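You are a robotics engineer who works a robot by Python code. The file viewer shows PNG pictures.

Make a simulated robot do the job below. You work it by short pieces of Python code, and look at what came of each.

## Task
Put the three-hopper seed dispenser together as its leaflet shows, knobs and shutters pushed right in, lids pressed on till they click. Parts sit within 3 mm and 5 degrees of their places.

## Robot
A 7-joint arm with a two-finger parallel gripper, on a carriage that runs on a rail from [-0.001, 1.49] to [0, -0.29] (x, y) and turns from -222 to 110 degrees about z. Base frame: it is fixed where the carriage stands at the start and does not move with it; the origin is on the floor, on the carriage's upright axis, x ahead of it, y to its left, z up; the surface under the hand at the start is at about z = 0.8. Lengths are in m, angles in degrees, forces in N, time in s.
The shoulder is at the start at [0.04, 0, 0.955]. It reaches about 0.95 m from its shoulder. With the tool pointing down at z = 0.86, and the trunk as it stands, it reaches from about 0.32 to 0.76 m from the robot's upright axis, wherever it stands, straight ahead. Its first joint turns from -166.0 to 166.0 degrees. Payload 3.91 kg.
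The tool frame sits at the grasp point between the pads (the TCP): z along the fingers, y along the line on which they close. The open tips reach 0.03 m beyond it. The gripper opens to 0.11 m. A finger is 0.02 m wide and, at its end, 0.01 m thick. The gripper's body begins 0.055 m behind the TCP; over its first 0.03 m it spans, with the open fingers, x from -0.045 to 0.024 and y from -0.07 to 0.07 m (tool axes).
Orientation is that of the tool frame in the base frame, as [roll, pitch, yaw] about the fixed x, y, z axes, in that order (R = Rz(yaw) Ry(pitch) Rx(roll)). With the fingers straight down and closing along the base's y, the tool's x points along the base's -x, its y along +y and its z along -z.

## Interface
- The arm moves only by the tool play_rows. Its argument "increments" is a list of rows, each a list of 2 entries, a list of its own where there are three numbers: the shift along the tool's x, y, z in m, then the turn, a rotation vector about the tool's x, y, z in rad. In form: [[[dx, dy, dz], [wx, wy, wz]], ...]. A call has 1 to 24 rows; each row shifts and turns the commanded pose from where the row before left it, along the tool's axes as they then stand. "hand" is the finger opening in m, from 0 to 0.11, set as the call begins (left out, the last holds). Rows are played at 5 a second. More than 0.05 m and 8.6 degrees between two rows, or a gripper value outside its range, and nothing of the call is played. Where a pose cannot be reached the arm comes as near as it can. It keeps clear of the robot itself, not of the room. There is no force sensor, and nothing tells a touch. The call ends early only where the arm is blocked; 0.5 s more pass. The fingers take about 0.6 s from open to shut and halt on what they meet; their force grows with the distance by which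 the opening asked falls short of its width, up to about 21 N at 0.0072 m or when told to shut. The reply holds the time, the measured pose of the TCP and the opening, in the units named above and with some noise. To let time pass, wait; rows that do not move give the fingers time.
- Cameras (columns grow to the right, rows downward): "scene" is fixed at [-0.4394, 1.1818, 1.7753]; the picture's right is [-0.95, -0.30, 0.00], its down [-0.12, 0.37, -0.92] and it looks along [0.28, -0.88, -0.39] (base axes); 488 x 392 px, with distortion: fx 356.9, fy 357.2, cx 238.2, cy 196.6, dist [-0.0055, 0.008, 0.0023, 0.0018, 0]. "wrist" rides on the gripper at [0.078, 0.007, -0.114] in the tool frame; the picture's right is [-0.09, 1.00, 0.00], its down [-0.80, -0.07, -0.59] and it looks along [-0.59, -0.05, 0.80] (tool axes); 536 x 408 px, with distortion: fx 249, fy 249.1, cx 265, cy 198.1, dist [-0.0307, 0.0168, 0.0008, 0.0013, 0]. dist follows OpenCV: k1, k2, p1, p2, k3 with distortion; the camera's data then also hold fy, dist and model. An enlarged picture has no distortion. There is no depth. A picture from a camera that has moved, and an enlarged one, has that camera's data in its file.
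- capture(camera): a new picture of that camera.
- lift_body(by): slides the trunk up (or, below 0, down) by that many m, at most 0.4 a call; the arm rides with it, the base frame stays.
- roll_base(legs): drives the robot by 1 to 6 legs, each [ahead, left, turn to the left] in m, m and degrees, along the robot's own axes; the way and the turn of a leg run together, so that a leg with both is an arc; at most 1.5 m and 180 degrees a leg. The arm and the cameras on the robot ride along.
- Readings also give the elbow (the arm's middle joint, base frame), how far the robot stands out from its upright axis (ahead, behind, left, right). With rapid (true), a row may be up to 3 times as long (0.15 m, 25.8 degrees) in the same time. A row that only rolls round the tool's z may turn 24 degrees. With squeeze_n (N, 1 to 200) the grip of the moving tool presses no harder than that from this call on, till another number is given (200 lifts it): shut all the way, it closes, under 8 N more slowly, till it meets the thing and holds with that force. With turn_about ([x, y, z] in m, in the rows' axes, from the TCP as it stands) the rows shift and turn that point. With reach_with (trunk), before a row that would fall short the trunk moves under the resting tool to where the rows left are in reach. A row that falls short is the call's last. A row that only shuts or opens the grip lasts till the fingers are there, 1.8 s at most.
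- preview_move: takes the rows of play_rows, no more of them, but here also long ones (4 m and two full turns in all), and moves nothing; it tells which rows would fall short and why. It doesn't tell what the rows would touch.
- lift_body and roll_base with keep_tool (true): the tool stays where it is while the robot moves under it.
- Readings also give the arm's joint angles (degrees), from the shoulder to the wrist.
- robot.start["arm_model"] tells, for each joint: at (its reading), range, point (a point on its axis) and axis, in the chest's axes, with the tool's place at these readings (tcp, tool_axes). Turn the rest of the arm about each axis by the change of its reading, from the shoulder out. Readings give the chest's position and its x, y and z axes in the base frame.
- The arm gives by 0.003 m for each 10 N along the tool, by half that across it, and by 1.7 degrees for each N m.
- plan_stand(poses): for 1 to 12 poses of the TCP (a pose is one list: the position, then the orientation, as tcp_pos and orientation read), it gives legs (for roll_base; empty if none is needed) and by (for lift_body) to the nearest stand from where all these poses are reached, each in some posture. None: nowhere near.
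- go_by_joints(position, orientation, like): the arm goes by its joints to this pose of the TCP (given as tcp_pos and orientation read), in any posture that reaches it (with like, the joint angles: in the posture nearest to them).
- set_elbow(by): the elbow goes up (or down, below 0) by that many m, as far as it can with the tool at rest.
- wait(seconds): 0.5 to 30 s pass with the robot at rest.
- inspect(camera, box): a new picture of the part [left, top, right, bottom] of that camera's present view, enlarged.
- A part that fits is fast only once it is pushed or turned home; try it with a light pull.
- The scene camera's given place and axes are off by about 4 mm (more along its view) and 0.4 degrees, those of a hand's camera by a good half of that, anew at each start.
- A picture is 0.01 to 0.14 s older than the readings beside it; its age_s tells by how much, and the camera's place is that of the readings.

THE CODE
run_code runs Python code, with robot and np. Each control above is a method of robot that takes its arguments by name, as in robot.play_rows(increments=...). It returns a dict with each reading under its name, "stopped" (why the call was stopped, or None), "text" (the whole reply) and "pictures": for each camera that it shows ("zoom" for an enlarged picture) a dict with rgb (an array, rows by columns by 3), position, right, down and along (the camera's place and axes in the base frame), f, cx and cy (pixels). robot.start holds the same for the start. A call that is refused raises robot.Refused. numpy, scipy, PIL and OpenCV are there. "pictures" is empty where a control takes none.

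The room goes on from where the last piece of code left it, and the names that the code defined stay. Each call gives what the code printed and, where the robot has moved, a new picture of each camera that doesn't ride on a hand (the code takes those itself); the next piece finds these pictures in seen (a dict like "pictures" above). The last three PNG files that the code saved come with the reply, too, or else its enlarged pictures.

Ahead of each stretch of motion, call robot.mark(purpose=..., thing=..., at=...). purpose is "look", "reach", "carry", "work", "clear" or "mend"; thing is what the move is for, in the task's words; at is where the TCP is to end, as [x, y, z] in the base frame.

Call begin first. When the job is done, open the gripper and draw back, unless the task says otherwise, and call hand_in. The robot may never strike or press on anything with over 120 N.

Request:
begin()

```text
The code runs in /workdir/runs/start0.
clock: 0.0
tcp_pos: [0.4275, -0.0511, 1.1802]
orientation: [180.0, -0.1, -180.0]
opening: 0.1103
joint angles: [0.5, -1.0, -6.7, 89.1, -0.1, 91.8, -7.3]
elbow: [0.0703, -0.0043, 1.335]
trunk travel left (down, up): [-0.4, 0.19]
robot x, y, heading: [0.0003, 0.0015, 0.3]
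stands out: [0.472, 0.209, 1.701, 0.5]
chest position: [-0.0002, -0.0013, 0.9561]
chest axes: [[1.0, 0.0, 0.0], [0.0, 1.0, 0.0], [0.0, 0.0, 1.0]]
at 0 s; pictures: scene
```

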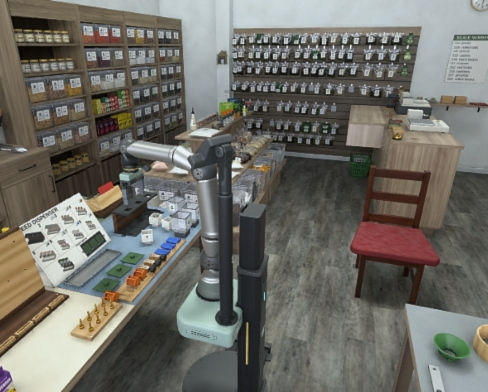

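```python
import json
from PIL import Image
print({k:v for k,v in robot.start.items() if k not in('pictures',)})
r=robot.capture(camera='wrist')
print(r['text'])
p=r['pictures']['wrist']
print({k:v for k,v in p.items() if k!='rgb'})
Image.fromarray(p['rgb']).resize((1072,816),Image.LANCZOS).save('w0.png')
r=robot.inspect(camera='scene',box=[10,170,210,330])
print(r['text'])
z=r['pictures']['zoom'];print(z['rgb'].shape,{k:v for k,v in z.items() if k!='rgb'})
Image.fromarray(z['rgb']).save('z0.png')
r=robot.inspect(camera='scene',box=[15,190,115,290])
z=r['pictures']['zoom'];print(z['rgb'].shape)
Image.fromarray(z['rgb']).save('z1.png')
```

```text
{'stopped': None, 'text': 'clock: 0.0\ntcp_pos: [0.4275, -0.0511, 1.1802]\norientation: [180.0, -0.1, -180.0]\nopening: 0.1103\njoint angles: [0.5, -1.0, -6.7, 89.1, -0.1, 91.8, -7.3]\nelbow: [0.0703, -0.0043, 1.335]\ntrunk travel left (down, up): [-0.4, 0.19]\nrobot x, y, heading: [0.0003, 0.0015, 0.3]\nstands out: [0.472, 0.209, 1.701, 0.5]\nchest position: [-0.0002, -0.0013, 0.9561]\nchest axes: [[1.0, 0.0, 0.0], [0.0, 1.0, 0.0], [0.0, 0.0, 1.0]]', 'clock': 0.0, 'tcp_pos': [0.4275, -0.0511, 1.1802], 'orientation': [180.0, -0.1, -180.0], 'opening': 0.1103, 'joint angles': [0.5, -1.0, -6.7, 89.1, -0.1, 91.8, -7.3], 'elbow': [0.0703, -0.0043, 1.335], 'trunk travel left (down, up)': [-0.4, 0.19], 'robot x, y, heading': [0.0003, 0.0015, 0.3], 'stands out': [0.472, 0.209, 1.701, 0.5], 'chest position': [-0.0002, -0.0013, 0.9561], 'chest axes': [[1.0, 0.0, 0.0], [0.0, 1.0, 0.0], [0.0, 0.0, 1.0]], 'arm_model': {'at': [0.55, -0.98, -6.73, 89.13, -0.12, 91.84, -7.27], 'range': [[-164.0, 164.0], [-84.0, 118.0], [-147.0, 147.0], [2.0, 147.0], [-164.0, 164.0], [-115.0, 115.0], [-172.0, 172.0]], 'point': [[0.04, 0.0, -0.16], [0.04, 0.0, 0.0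], [0.0381, 0.0, 0.114], [0.071, -0.0047, 0.3806], [0.184, -0.0192, 0.4221], [0.4267, -0.0503, 0.43], [0.4267, -0.0503, 0.36]], 'axis': [[0.0, 0.0, -1.0], [0.0096, 1.0, 0.0], [-0.0171, 0.0002, 0.9999], [0.1267, 0.9919, 0.002], [0.9914, -0.1267, 0.0322], [0.1268, 0.9919, -0.0001], [0.0, -0.0001, -1.0]], 'slides': [False, False, False, False, False, False, False], 'tcp': [0.4267, -0.0503, 0.225], 'tool_axes': [[-1.0, 0.0002, 0.0], [0.0002, 1.0, -0.0001], [0.0, -0.0001, -1.0]]}}
taken
{'position': array([ 0.3483, -0.0429,  1.294 ]), 'right': array([8.89e-02, 9.96e-01, 5.00e-04]), 'down': array([ 0.8003, -0.0717,  0.5953]), 'along': array([ 0.593 , -0.0525, -0.8035]), 'f': 249.0, 'cx': 265.0, 'cy': 198.1, 'fy': 249.1, 'dist': array([-0.0307,  0.0168,  0.0008,  0.0013,  0.    ]), 'model': 'radial', 'age_s': 0.032}
2.43 times; it has an f, cx and cy of its own
(392, 488, 3) {'position': array([-0.4394,  1.1818,  1.7753]), 'right': array([-0.9538, -0.3004,  0.    ]), 'down': array([-0.1174,  0.3729, -0.9204]), 'along': array([ 0.2765, -0.8779, -0.3909]), 'f': 866.5, 'cx': 556.4, 'cy': 66.9, 'age_s': 0.06}
(392, 488, 3)
at 0 s; pictures: w0.png, z0.png, z1.png
```

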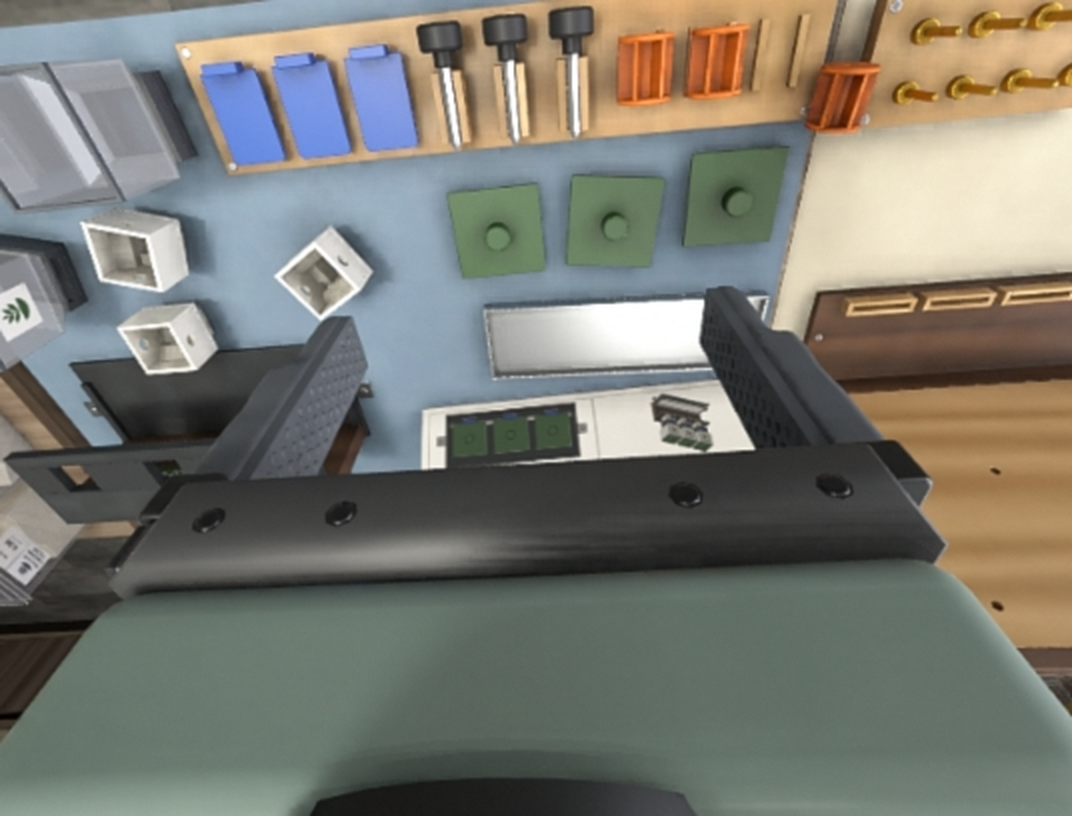

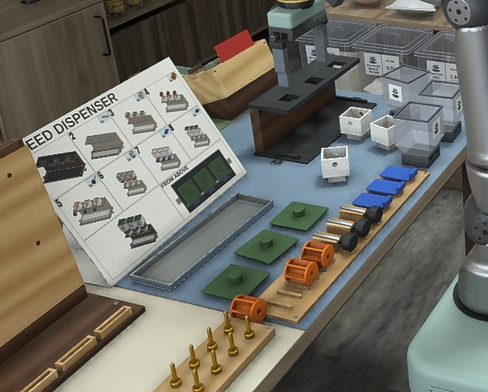

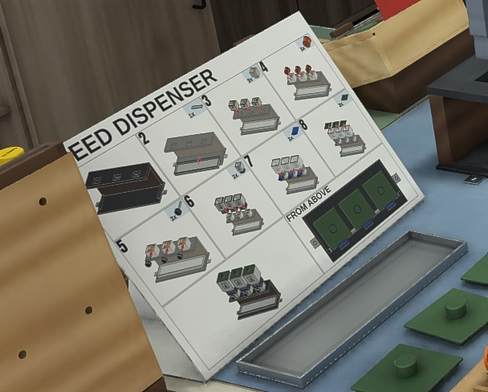

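```python
def zoom(cam,box,name,scale=2):
    r=robot.inspect(camera=cam,box=box)
    z=r['pictures']['zoom']
    im=Image.fromarray(z['rgb'])
    im=im.resize((int(im.width*scale),int(im.height*scale)),Image.LANCZOS)
    im.save(name)
    return z
z=zoom('scene',[22,205,78,250],'a.png',2.5)
z=zoom('scene',[55,192,111,237],'b.png',2.5)
z=zoom('scene',[42,228,108,281],'c.png',2.5)
```

```text
at 0 s; pictures: a.png, b.png, c.png
```

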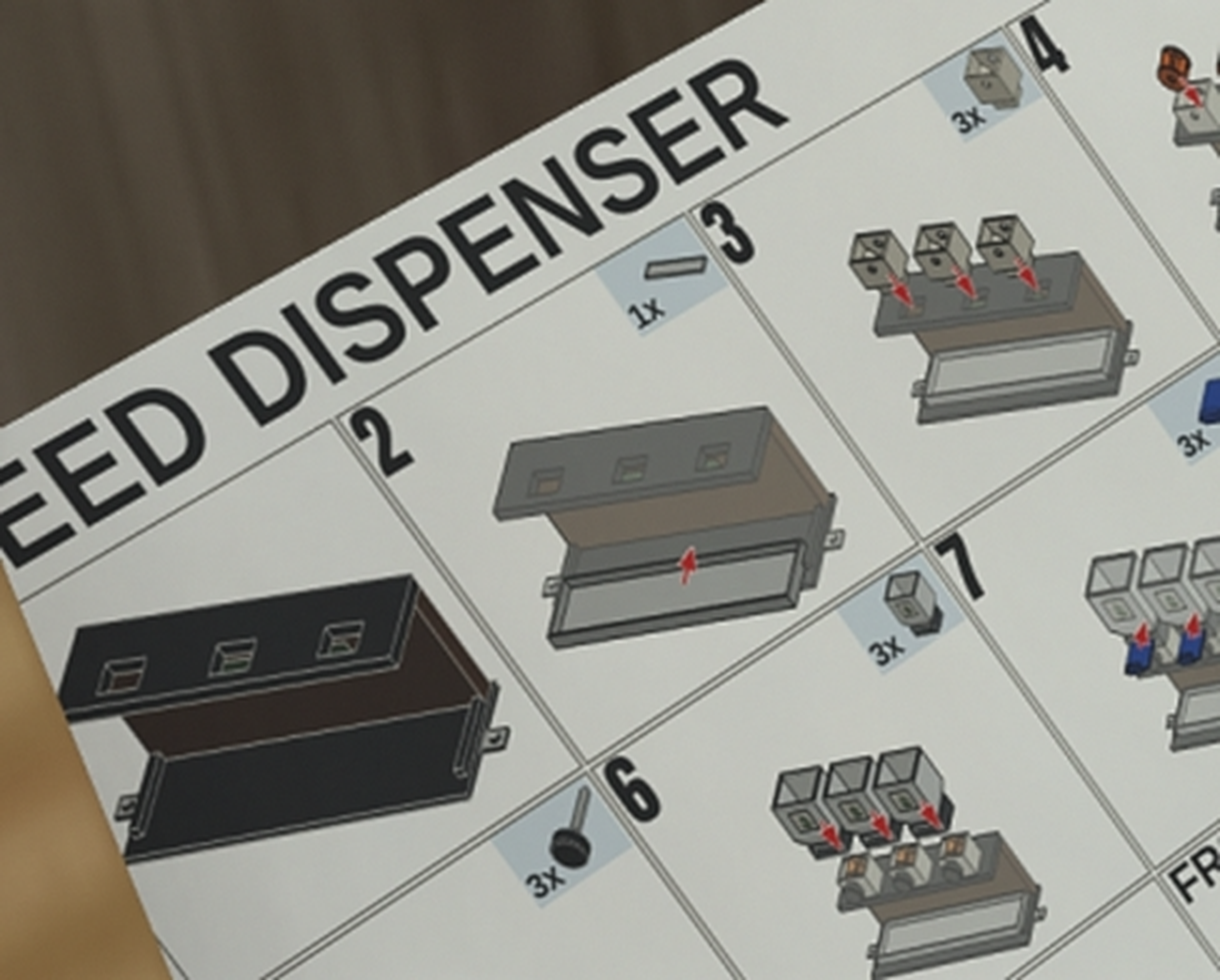

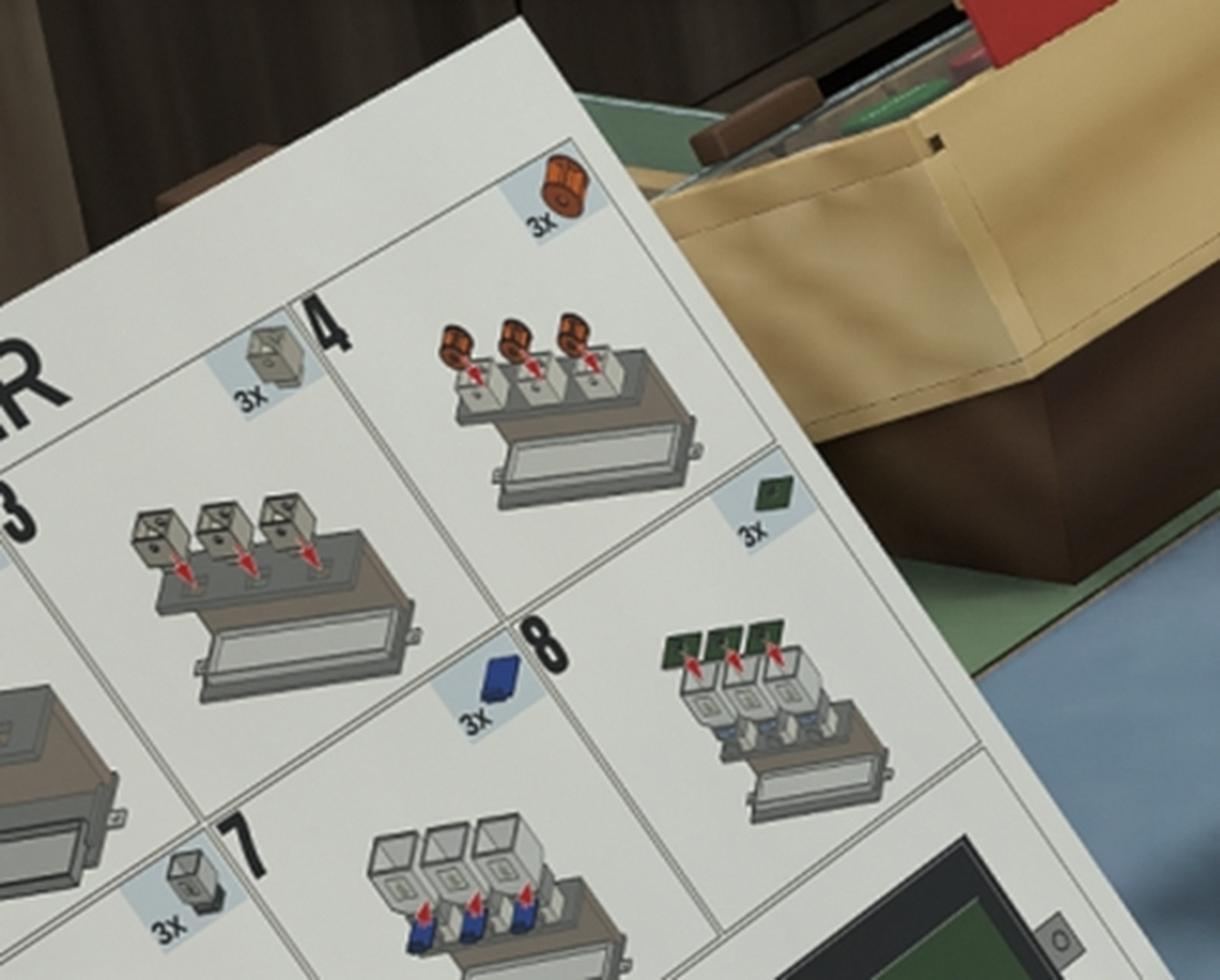

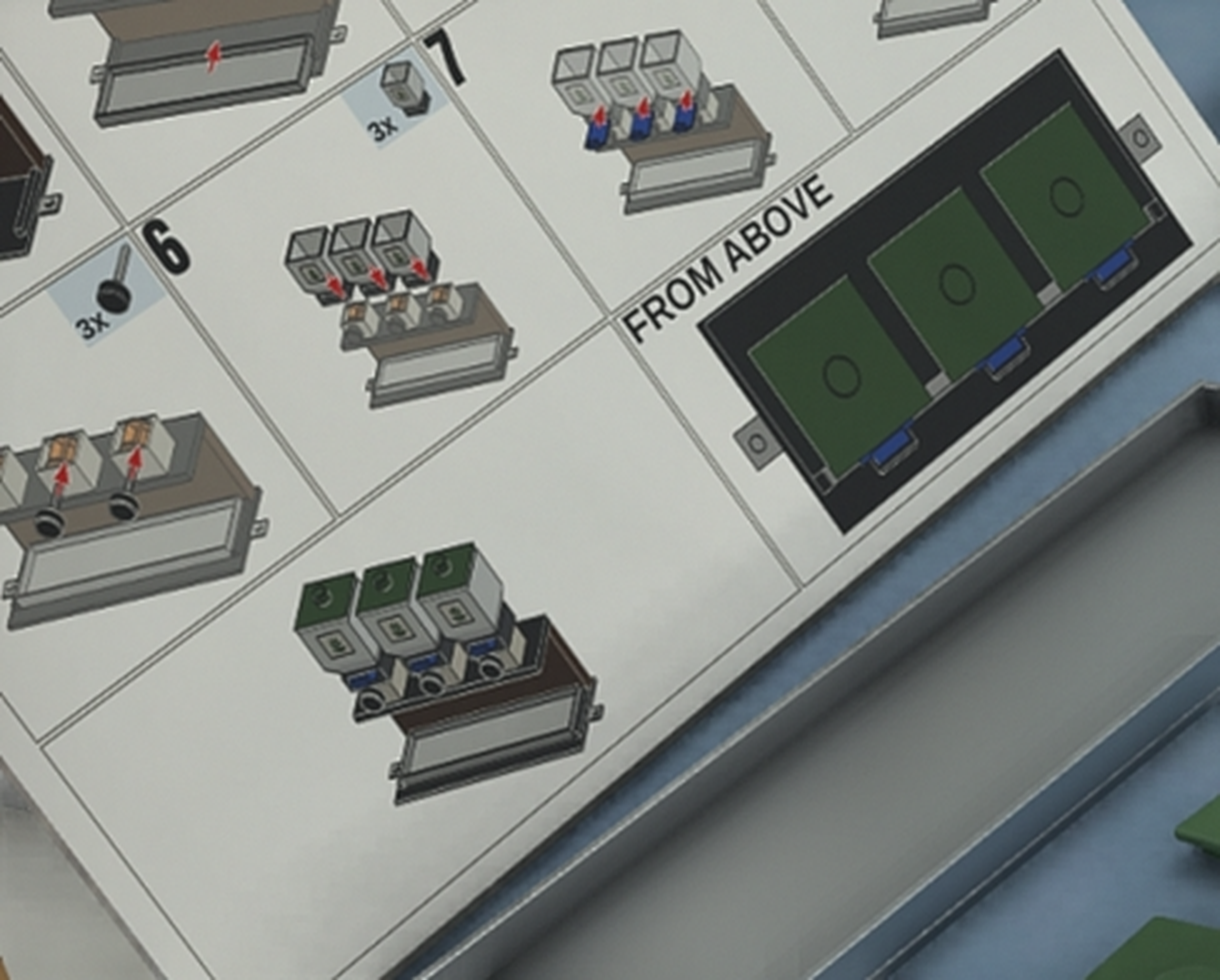

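```python
z=zoom('scene',[100,182,180,246],'a.png',2.5)
z=zoom('scene',[135,185,215,249],'b.png',2.5)
z=zoom('scene',[105,232,185,296],'c.png',2.5)
```

```text
at 0 s; pictures: a.png, b.png, c.png
```

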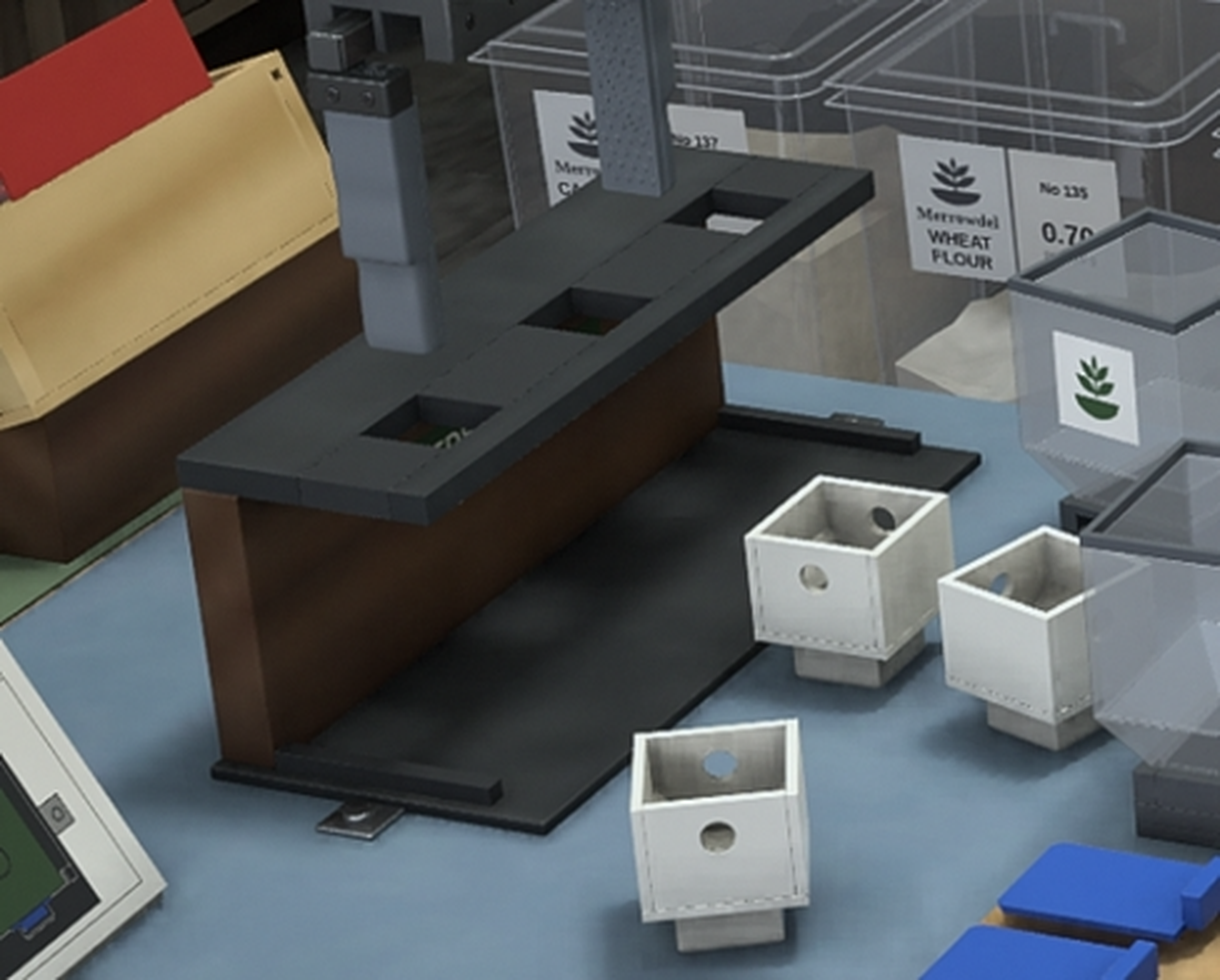

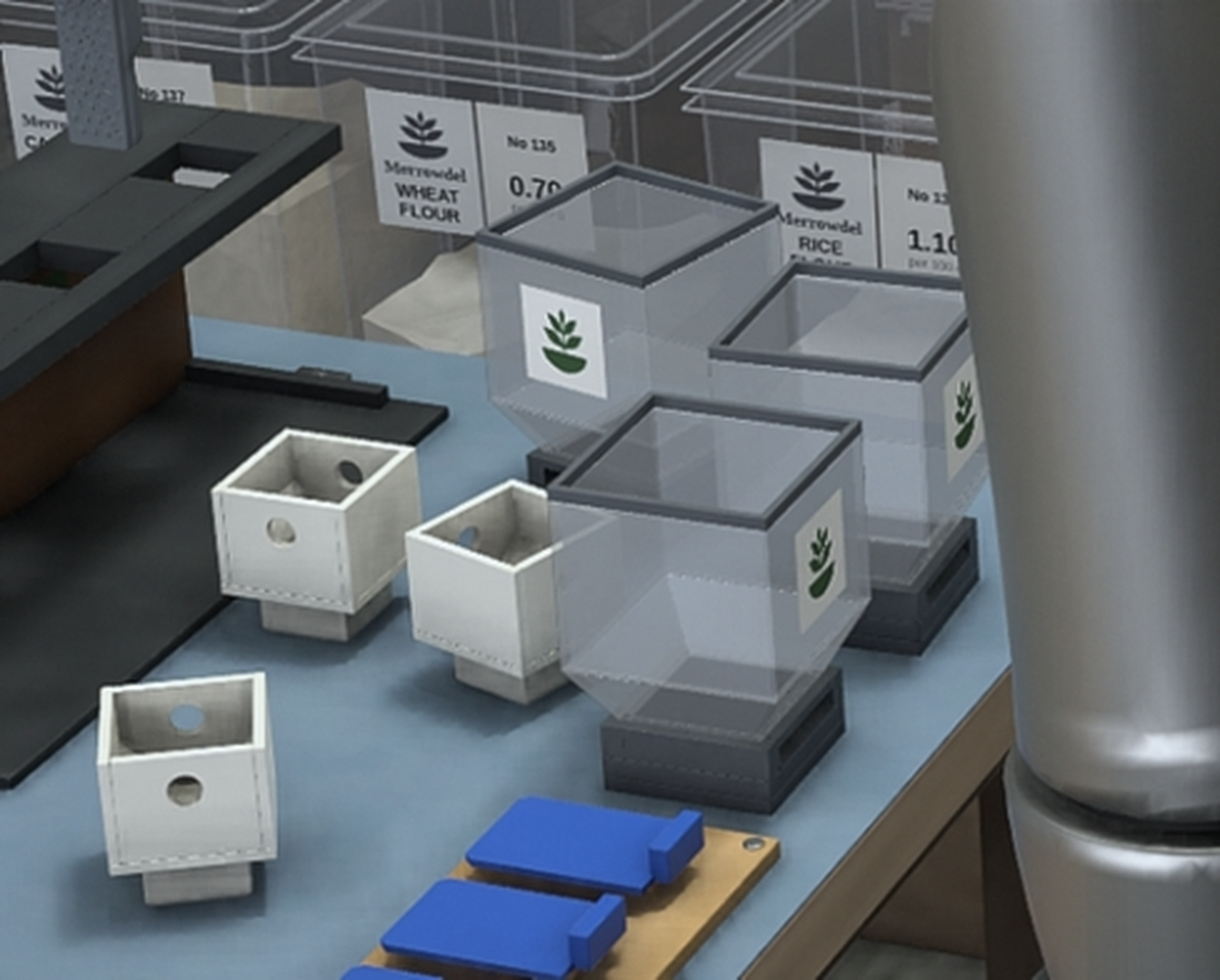

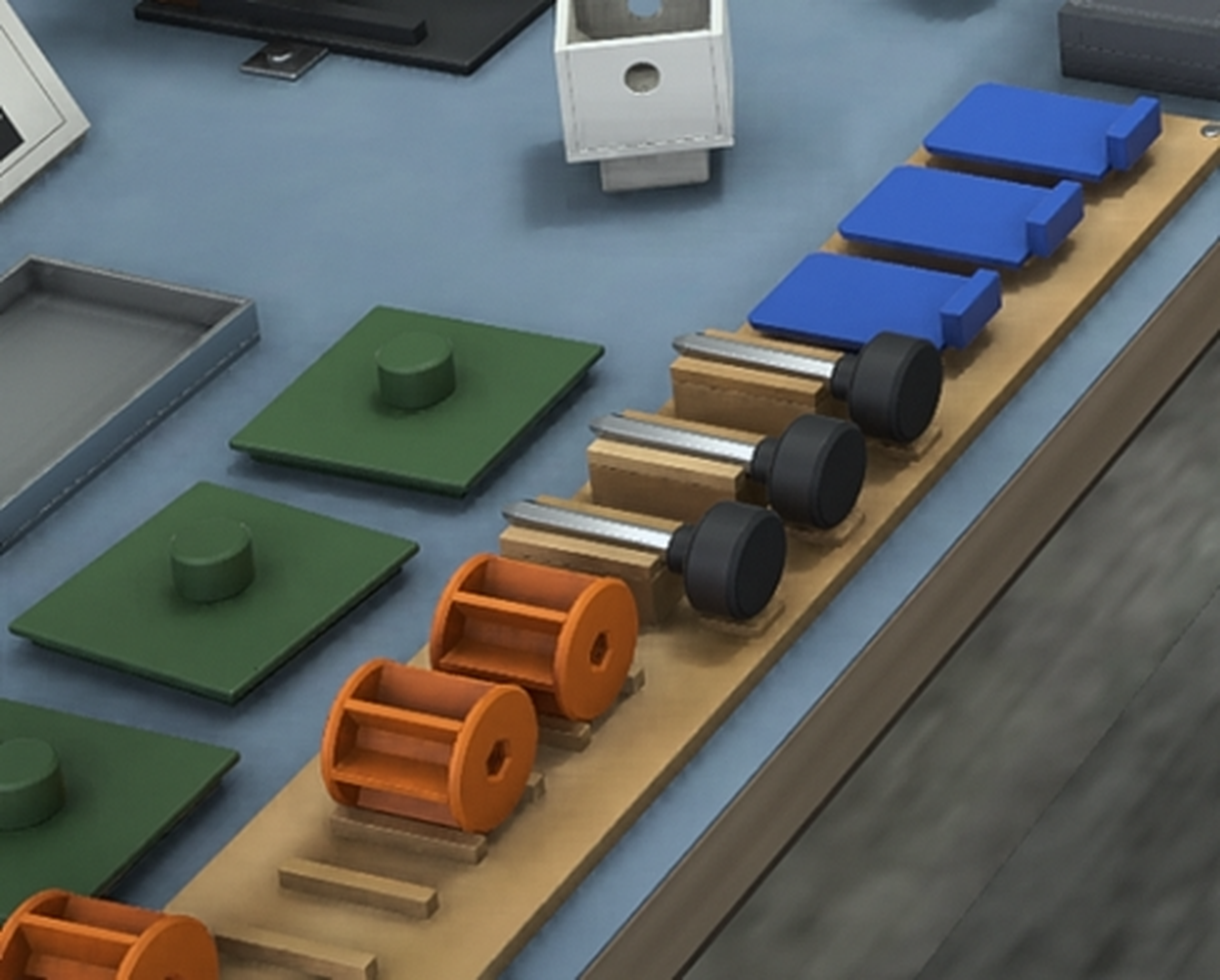

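```python
z=zoom('wrist',[0,20,200,172],'a.png',2.2)
z=zoom('wrist',[0,130,200,282],'b.png',2.2)
z=zoom('wrist',[190,0,450,198],'c.png',2.2)
```

```text
at 0 s; pictures: a.png, b.png, c.png
```

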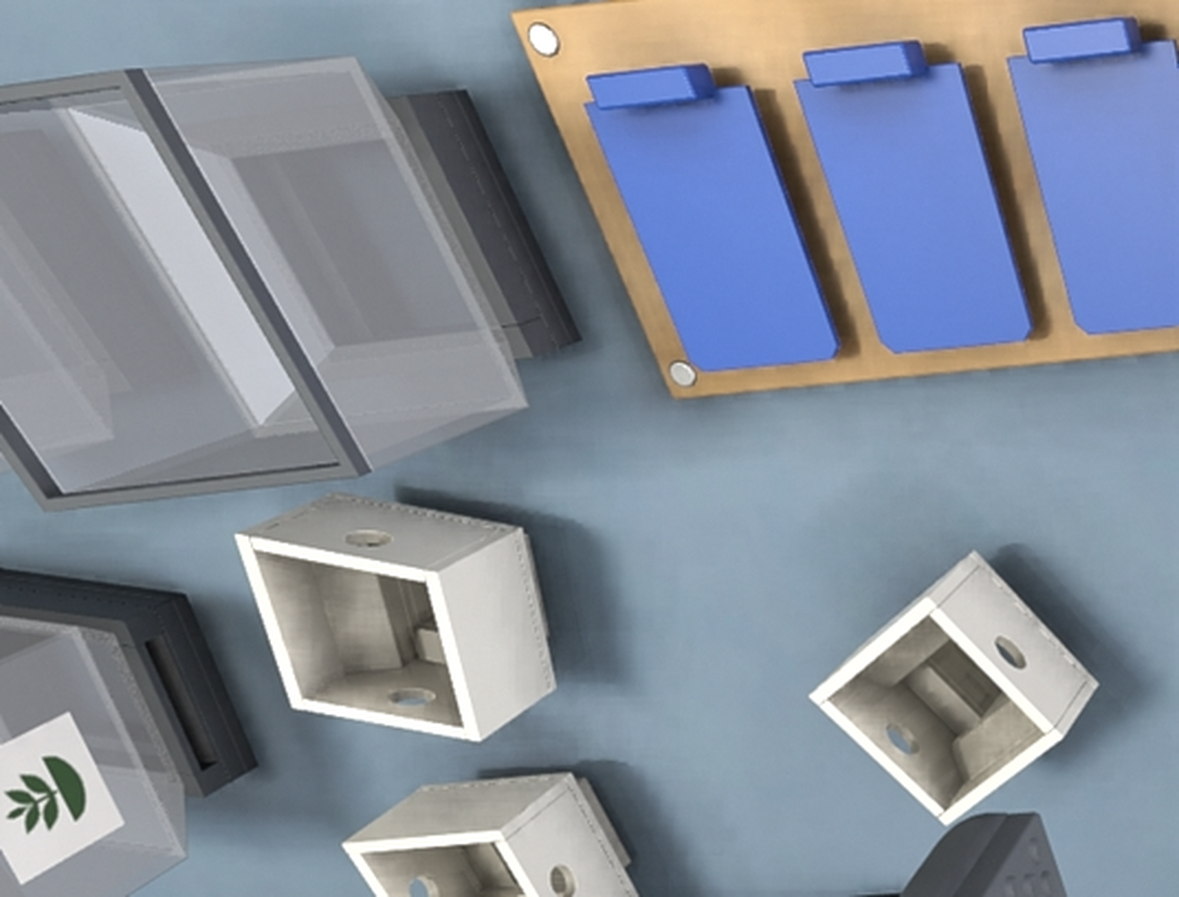

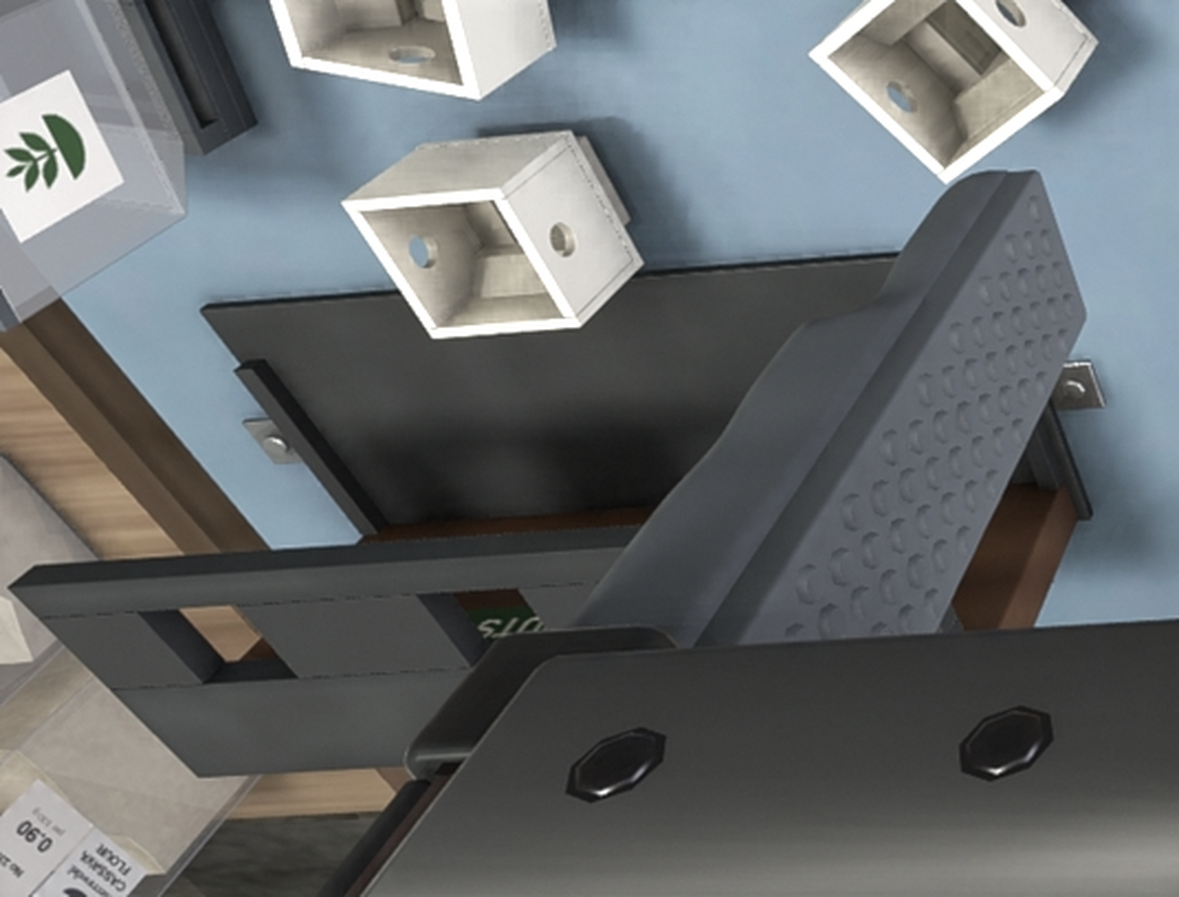

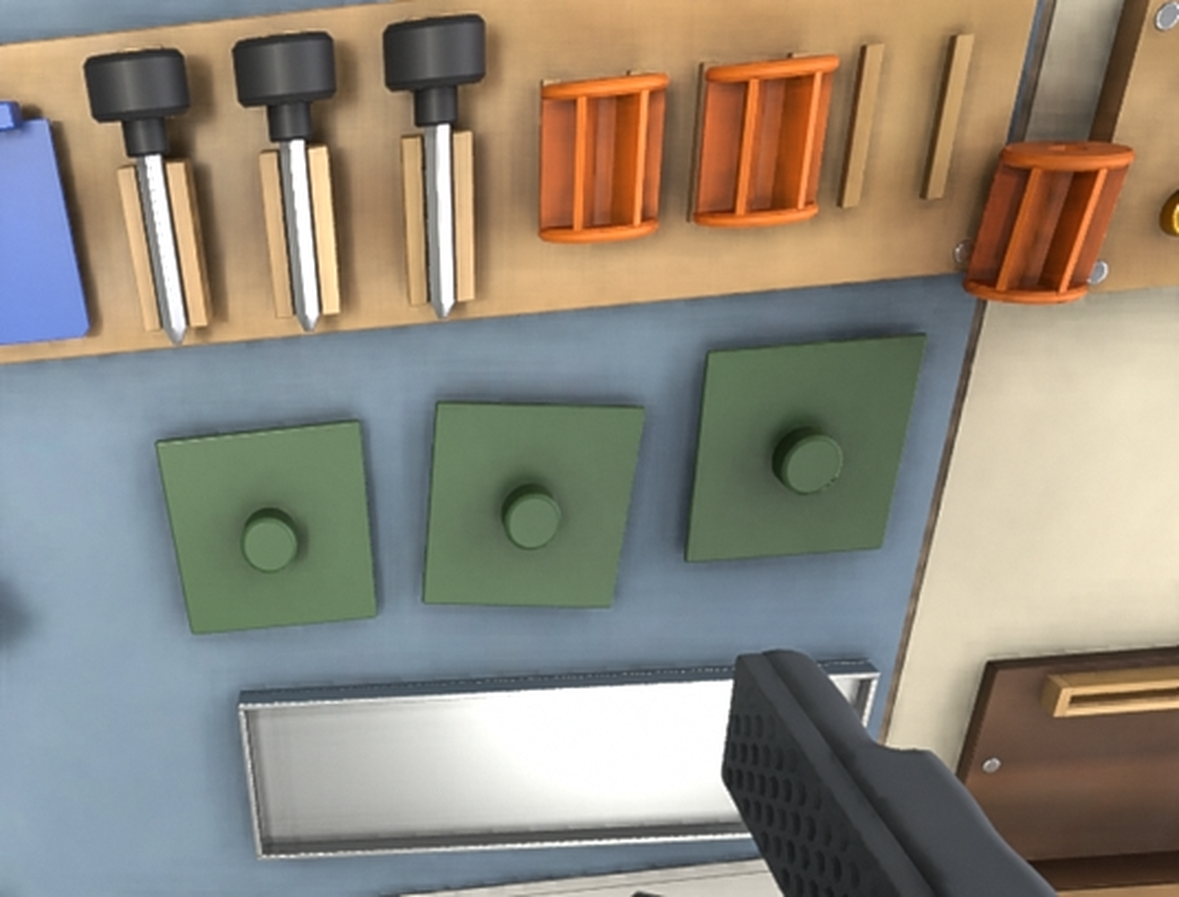

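```python
import cv2, pickle, os, time
from scipy.spatial.transform import Rotation as Rot
from scipy.optimize import least_squares
from PIL import ImageDraw
np.set_printoptions(precision=4,suppress=True,linewidth=160)
SZ={'wrist':(536,408),'scene':(488,392)}
K0={'wrist':(249.0,265.0,198.1),'scene':(356.9,238.2,196.6)}
def Rof(o): return Rot.from_euler('xyz',o,degrees=True).as_matrix()
def mosaic(cam,box=None,k=4):
    W,H=SZ[cam]; f0,cx0,cy0=K0[cam]
    if box is None: box=[0,0,W,H]
    l,t,r_,b=box
    f=f0*k; cx=(cx0-l)*k; cy=(cy0-t)*k
    w=int((r_-l)*k); h=int((b-t)*k)
    acc=np.zeros((h,w,3),np.float32); wt=np.zeros((h,w),np.float32)
    tw,th=W/k,H/k
    nx=max(1,int(np.ceil((r_-l-tw)/(tw*0.9)))+1); ny=max(1,int(np.ceil((b-t-th)/(th*0.9)))+1)
    xs=np.linspace(l,max(l,r_-tw),nx); ys=np.linspace(t,max(t,b-th),ny)
    Ps=[];Rs=[]
    for y in ys:
        for x in xs:
            x0=min(x,W-tw);y0=min(y,H-th)
            z=robot.inspect(camera=cam,box=[int(round(x0)),int(round(y0)),int(round(x0+tw)),int(round(y0+th))])['pictures']['zoom']
            s=f/z['f']
            M=np.array([[s,0,cx-s*z['cx']],[0,s,cy-s*z['cy']]])
            hh,ww=z['rgb'].shape[:2]
            wx=np.minimum(np.arange(ww)+1,ww-np.arange(ww)).clip(0,25); wy=np.minimum(np.arange(hh)+1,hh-np.arange(hh)).clip(0,25)
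            m=np.outer(wy,wx).astype(np.float32)
            im=cv2.warpAffine(z['rgb'].astype(np.float32),M,(w,h),flags=cv2.INTER_CUBIC,borderMode=cv2.BORDER_REPLICATE)
            mm=cv2.warpAffine(m,M,(w,h))
            acc+=im*mm[...,None]; wt+=mm
            Ps.append(z['position']); Rs.append(np.array([z['right'],z['down'],z['along']]).T)
    rgb=(acc/np.maximum(wt,1e-6)[...,None]).clip(0,255).astype(np.uint8)
    R=Rot.from_matrix(np.array(Rs)).mean().as_matrix()
    return dict(rgb=rgb,P=np.mean(Ps,0),R=R,f=f,cx=cx,cy=cy,cam=cam,Pstd=np.std(Ps,0))
t=time.time()
V={}
V['w0']=mosaic('wrist',[0,0,536,300],4)
print(time.time()-t,V['w0']['Pstd'],V['w0']['P'],V['w0']['R'])
V['s0']=mosaic('scene',[40,170,220,320],6)
print(time.time()-t)
Image.fromarray(V['w0']['rgb']).save('a.png');Image.fromarray(V['s0']['rgb']).save('b.png')
print(robot.inspect(camera='wrist',box=[0,0,134,102]).keys())
```

```text
24.25507164001465 [0. 0. 0.] [ 0.3483 -0.0429  1.294 ] [[ 0.0889  0.8003  0.593 ]
 [ 0.996  -0.0717 -0.0525]
 [ 0.0005  0.5953 -0.8035]]
33.0379900932312
dict_keys(['stopped', 'text', '3.92 times; it has an f, cx and cy of its own', 'pictures'])
at 0 s; pictures: b.png
```

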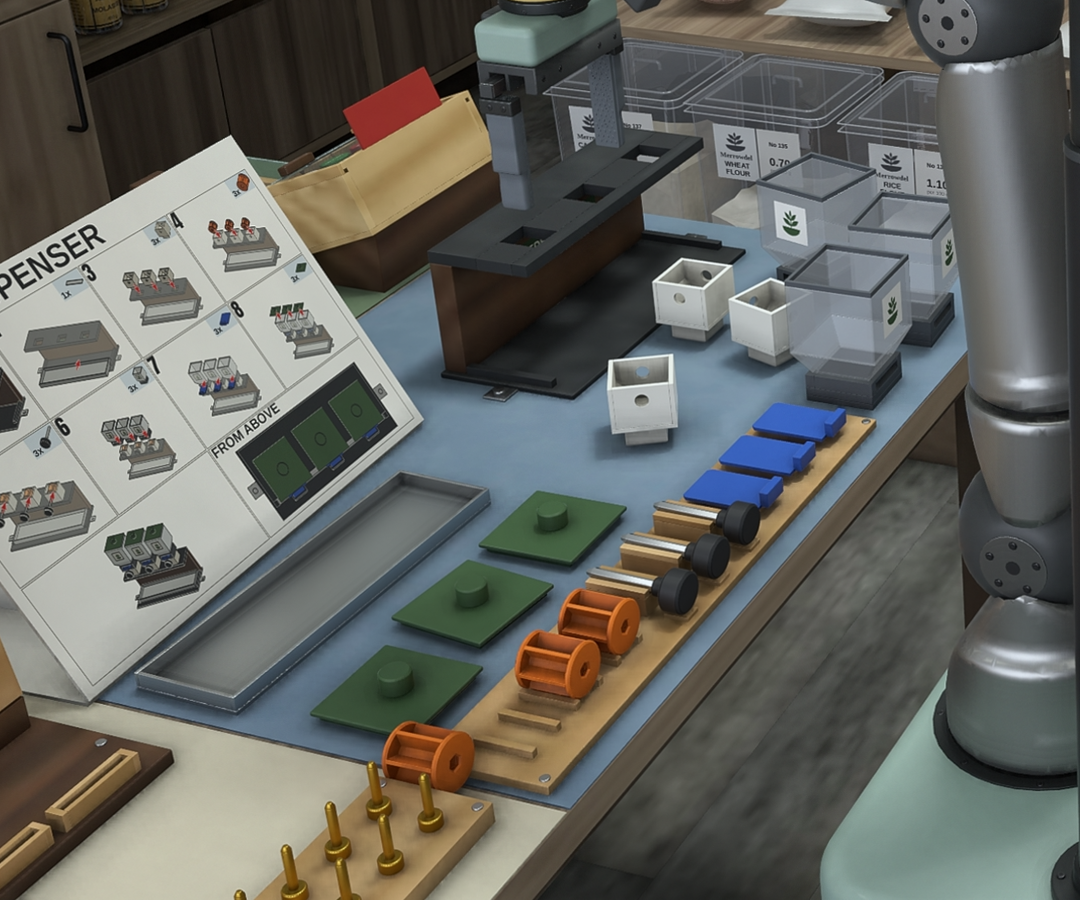

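```python
print(os.getcwd(), os.listdir('.'))
print(V['w0']['rgb'].shape)
def crop(v,box,name,s=None,grid=50,pts=None,lines=None):
    l,t,r_,b=[int(x) for x in box]
    if s is None: s=min(1200/(r_-l),1000/(b-t))
    im=Image.fromarray(v['rgb']).crop((l,t,r_,b)).resize((int((r_-l)*s),int((b-t)*s)),Image.BICUBIC)
    d=ImageDraw.Draw(im)
    T=lambda u:((u[0]+0.5-l)*s-0.5,(u[1]+0.5-t)*s-0.5)
    if grid:
        for x in range((l//grid+1)*grid,r_,grid):
            X=T((x,0))[0]; d.line([(X,0),(X,8)],fill=(255,255,0)); d.text((X+2,8),str(x),fill=(255,255,0))
        for y in range((t//grid+1)*grid,b,grid):
            Y=T((0,y))[1]; d.line([(0,Y),(8,Y)],fill=(255,255,0)); d.text((10,Y-5),str(y),fill=(255,255,0))
    if pts is not None:
        for p in pts:
            X,Y=T(proj(v,p)); d.line([(X-5,Y),(X+5,Y)],fill=(255,0,0)); d.line([(X,Y-5),(X,Y+5)],fill=(255,0,0))
    if lines is not None:
        for a,b_ in lines:
            d.line([T(proj(v,a)),T(proj(v,b_))],fill=(255,0,0))
    im.save(name)
    return s
def proj(v,p):
    q=(np.asarray(p)-v['P'])@v['R']
    return np.stack([v['f']*q[...,0]/q[...,2]+v['cx'],v['f']*q[...,1]/q[...,2]+v['cy']],-1)
def ray(v,u):
    d=v['R']@np.array([(u[0]-v['cx'])/v['f'],(u[1]-v['cy'])/v['f'],1.]); return d/np.linalg.norm(d)
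def onz(v,u,z):
    d=ray(v,u); return v['P']+d*(z-v['P'][2])/d[2]
def onax(v,u,ax,val):
    d=ray(v,u); return v['P']+d*(val-v['P'][ax])/d[ax]
def tri(obs):
    A=np.zeros((3,3));b=np.zeros(3)
    for v,u in obs:
        d=ray(v,u);M=np.eye(3)-np.outer(d,d);A+=M;b+=M@v['P']
    p=np.linalg.solve(A,b)
    return p,[float(np.round(np.linalg.norm(np.cross(p-v['P'],ray(v,u)))*1000,1)) for v,u in obs]
crop(V['w0'],[0,0,1100,1100],'a.png',1.0,100)
crop(V['w0'],[800,0,1900,1000],'b.png',1.0,100)
```

```text
/workdir/runs/start0 ['now.json', '.link', '.new', 'a.png', '.mark', 'c.png', 'z0.png', '.shown', 'z1.png', 'printed.txt', 'w0.png', 'pics', 'b.png']
(1200, 2144, 3)
at 0 s; pictures: a.png, b.png
```

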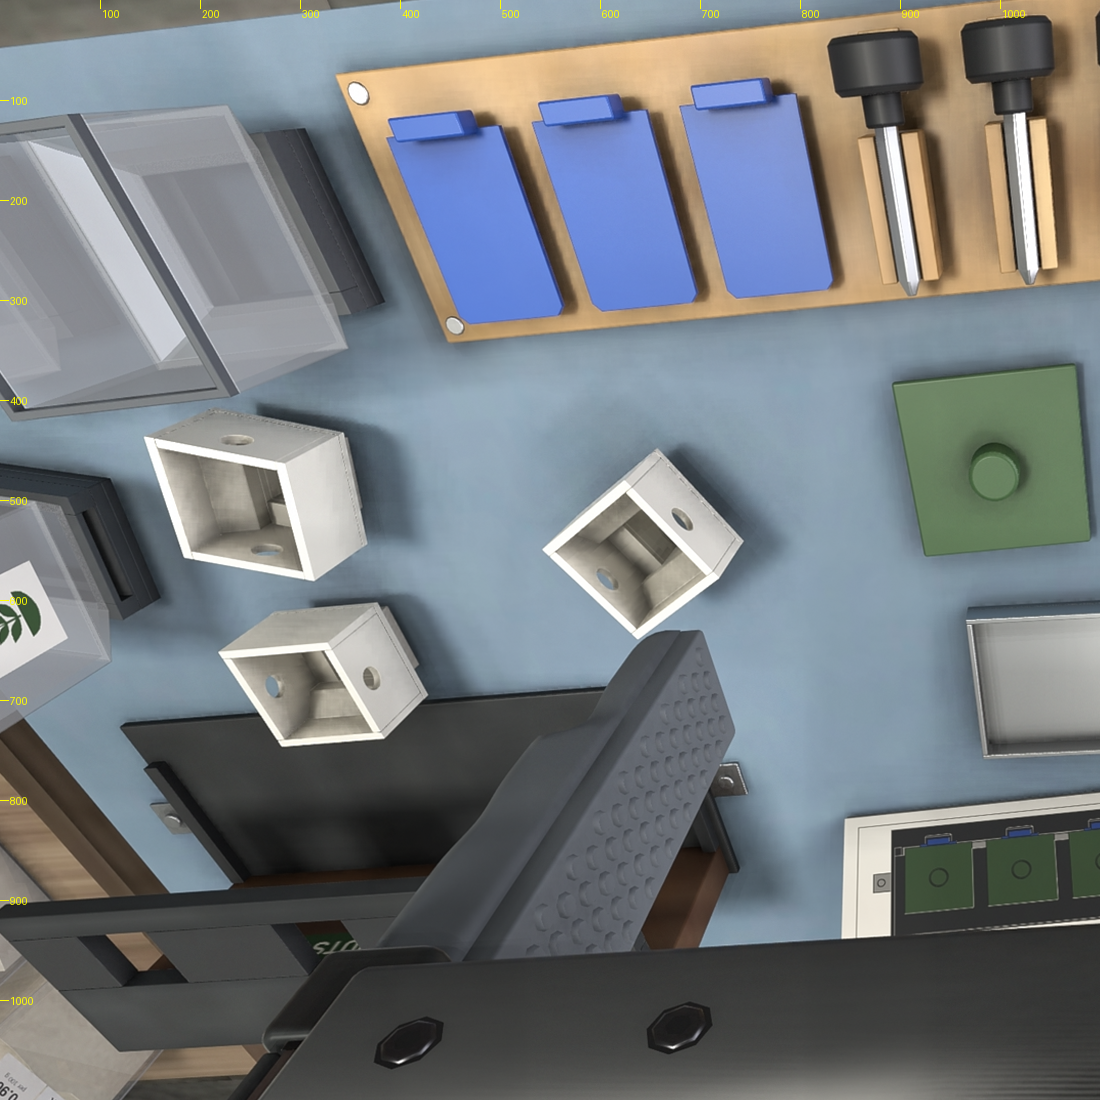

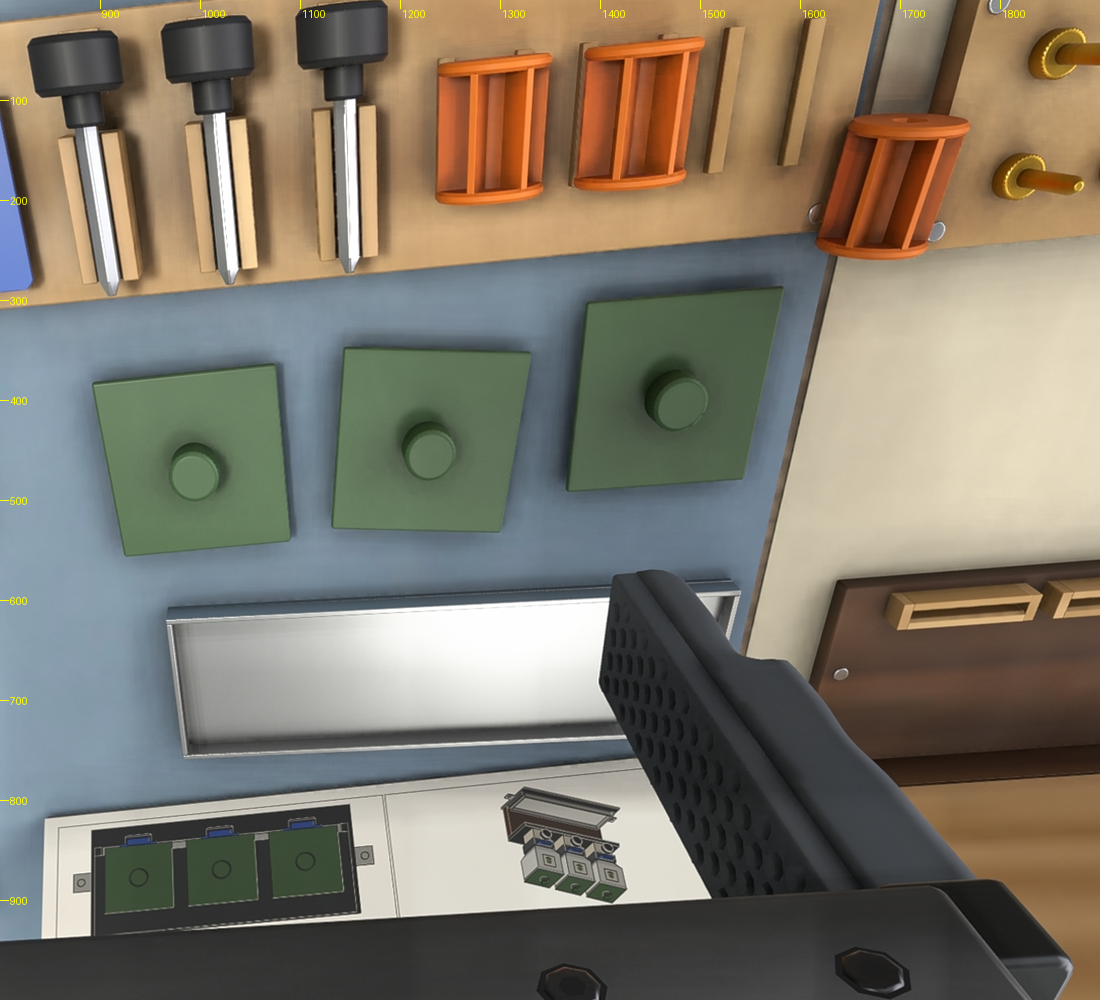

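```python
s0,w0=V['s0'],V['w0']
pairs={'lid1a':((540,491),(924,555)),'lid1b':((627,509),(893,383)),'lid1c':((573,563),(1075,365)),'lid1d':((480,544),(1090,541)),
'lid3a':((386,646),(1367,490)),'lid3b':((483,668),(1387,303)),'lid3d':((311,712),(1543,478)),
'tray_a':((402,472),(985,757)),'tray_b':((490,489),(967,621)),'tray_c':((236,699),(1540,591)),
'screw':((866,421),(358,93)),'hA1':((608,360),(637,638)),'hA2':((673,354),(543,549)),'hA3':((678,381),(625,481)),'hA4':((610,387),(718,578)),
'base':((745,249),(122,724)),'tab':((499,393),(727,780)),'screw2':((477,806),(1797,3)),'screw3':((101,743),(1641,674)),
'shelf_fb':((658,128),(119,1050)),'hopR1':((870,298),(70,114)),'hopR2':((784,281),(222,398)),}
for k,(a,b) in pairs.items():
    print(k,*tri([(s0,a),(w0,b)]))
```

```text
lid1a [ 0.5454 -0.1296  0.816 ] [0.1, 0.1]
lid1b [ 0.4626 -0.1298  0.8139] [0.2, 0.2]
lid1c [ 0.4615 -0.0462  0.8144] [0.4, 0.4]
lid1d [ 0.5456 -0.0451  0.8163] [0.1, 0.1]
lid3a [0.5328 0.092  0.8145] [0.6, 0.6]
lid3b [0.4488 0.0929 0.814 ] [0.2, 0.2]
lid3d [0.5337 0.176  0.8156] [0.3, 0.3]
tray_a [ 0.6691 -0.1146  0.8204] [0.4, 0.4]
tray_b [ 0.5814 -0.1124  0.8214] [0.0, 0.0]
tray_c [0.5914 0.1839 0.8197] [0.3, 0.3]
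screw [ 0.3356 -0.3192  0.8151] [0.4, 0.4]
hA1 [ 0.5529 -0.2615  0.8713] [1.3, 1.3]
hA2 [ 0.505  -0.2886  0.8713] [0.3, 0.3]
hA3 [ 0.4757 -0.2418  0.8731] [2.2, 2.2]
hA4 [ 0.5235 -0.2138  0.8744] [0.5, 0.5]
base [ 0.6013 -0.5918  0.8235] [0.0, 0.0]
tab [ 0.6798 -0.2717  0.8108] [1.7, 1.7]
screw2 [0.3574 0.2322 0.8209] [0.0, 0.0]
screw3 [0.6489 0.2505 0.817 ] [0.5, 0.5]
shelf_fb [ 0.6687 -0.5262  0.9817] [19.1, 19.1]
hopR1 [ 0.3362 -0.3453  0.9254] [0.4, 0.4]
hopR2 [ 0.419  -0.3439  0.9305] [0.5, 0.5]
at 0 s; pictures: none, as the robot has not moved
```

```python
crop(s0,[410,110,770,410],'a.png',3.3,20)
crop(w0,[0,680,400,1080],'b.png',2.5,20)
crop(w0,[540,640,860,960],'c.png',3,20)
```

```text
at 0 s; pictures: a.png, b.png, c.png
```

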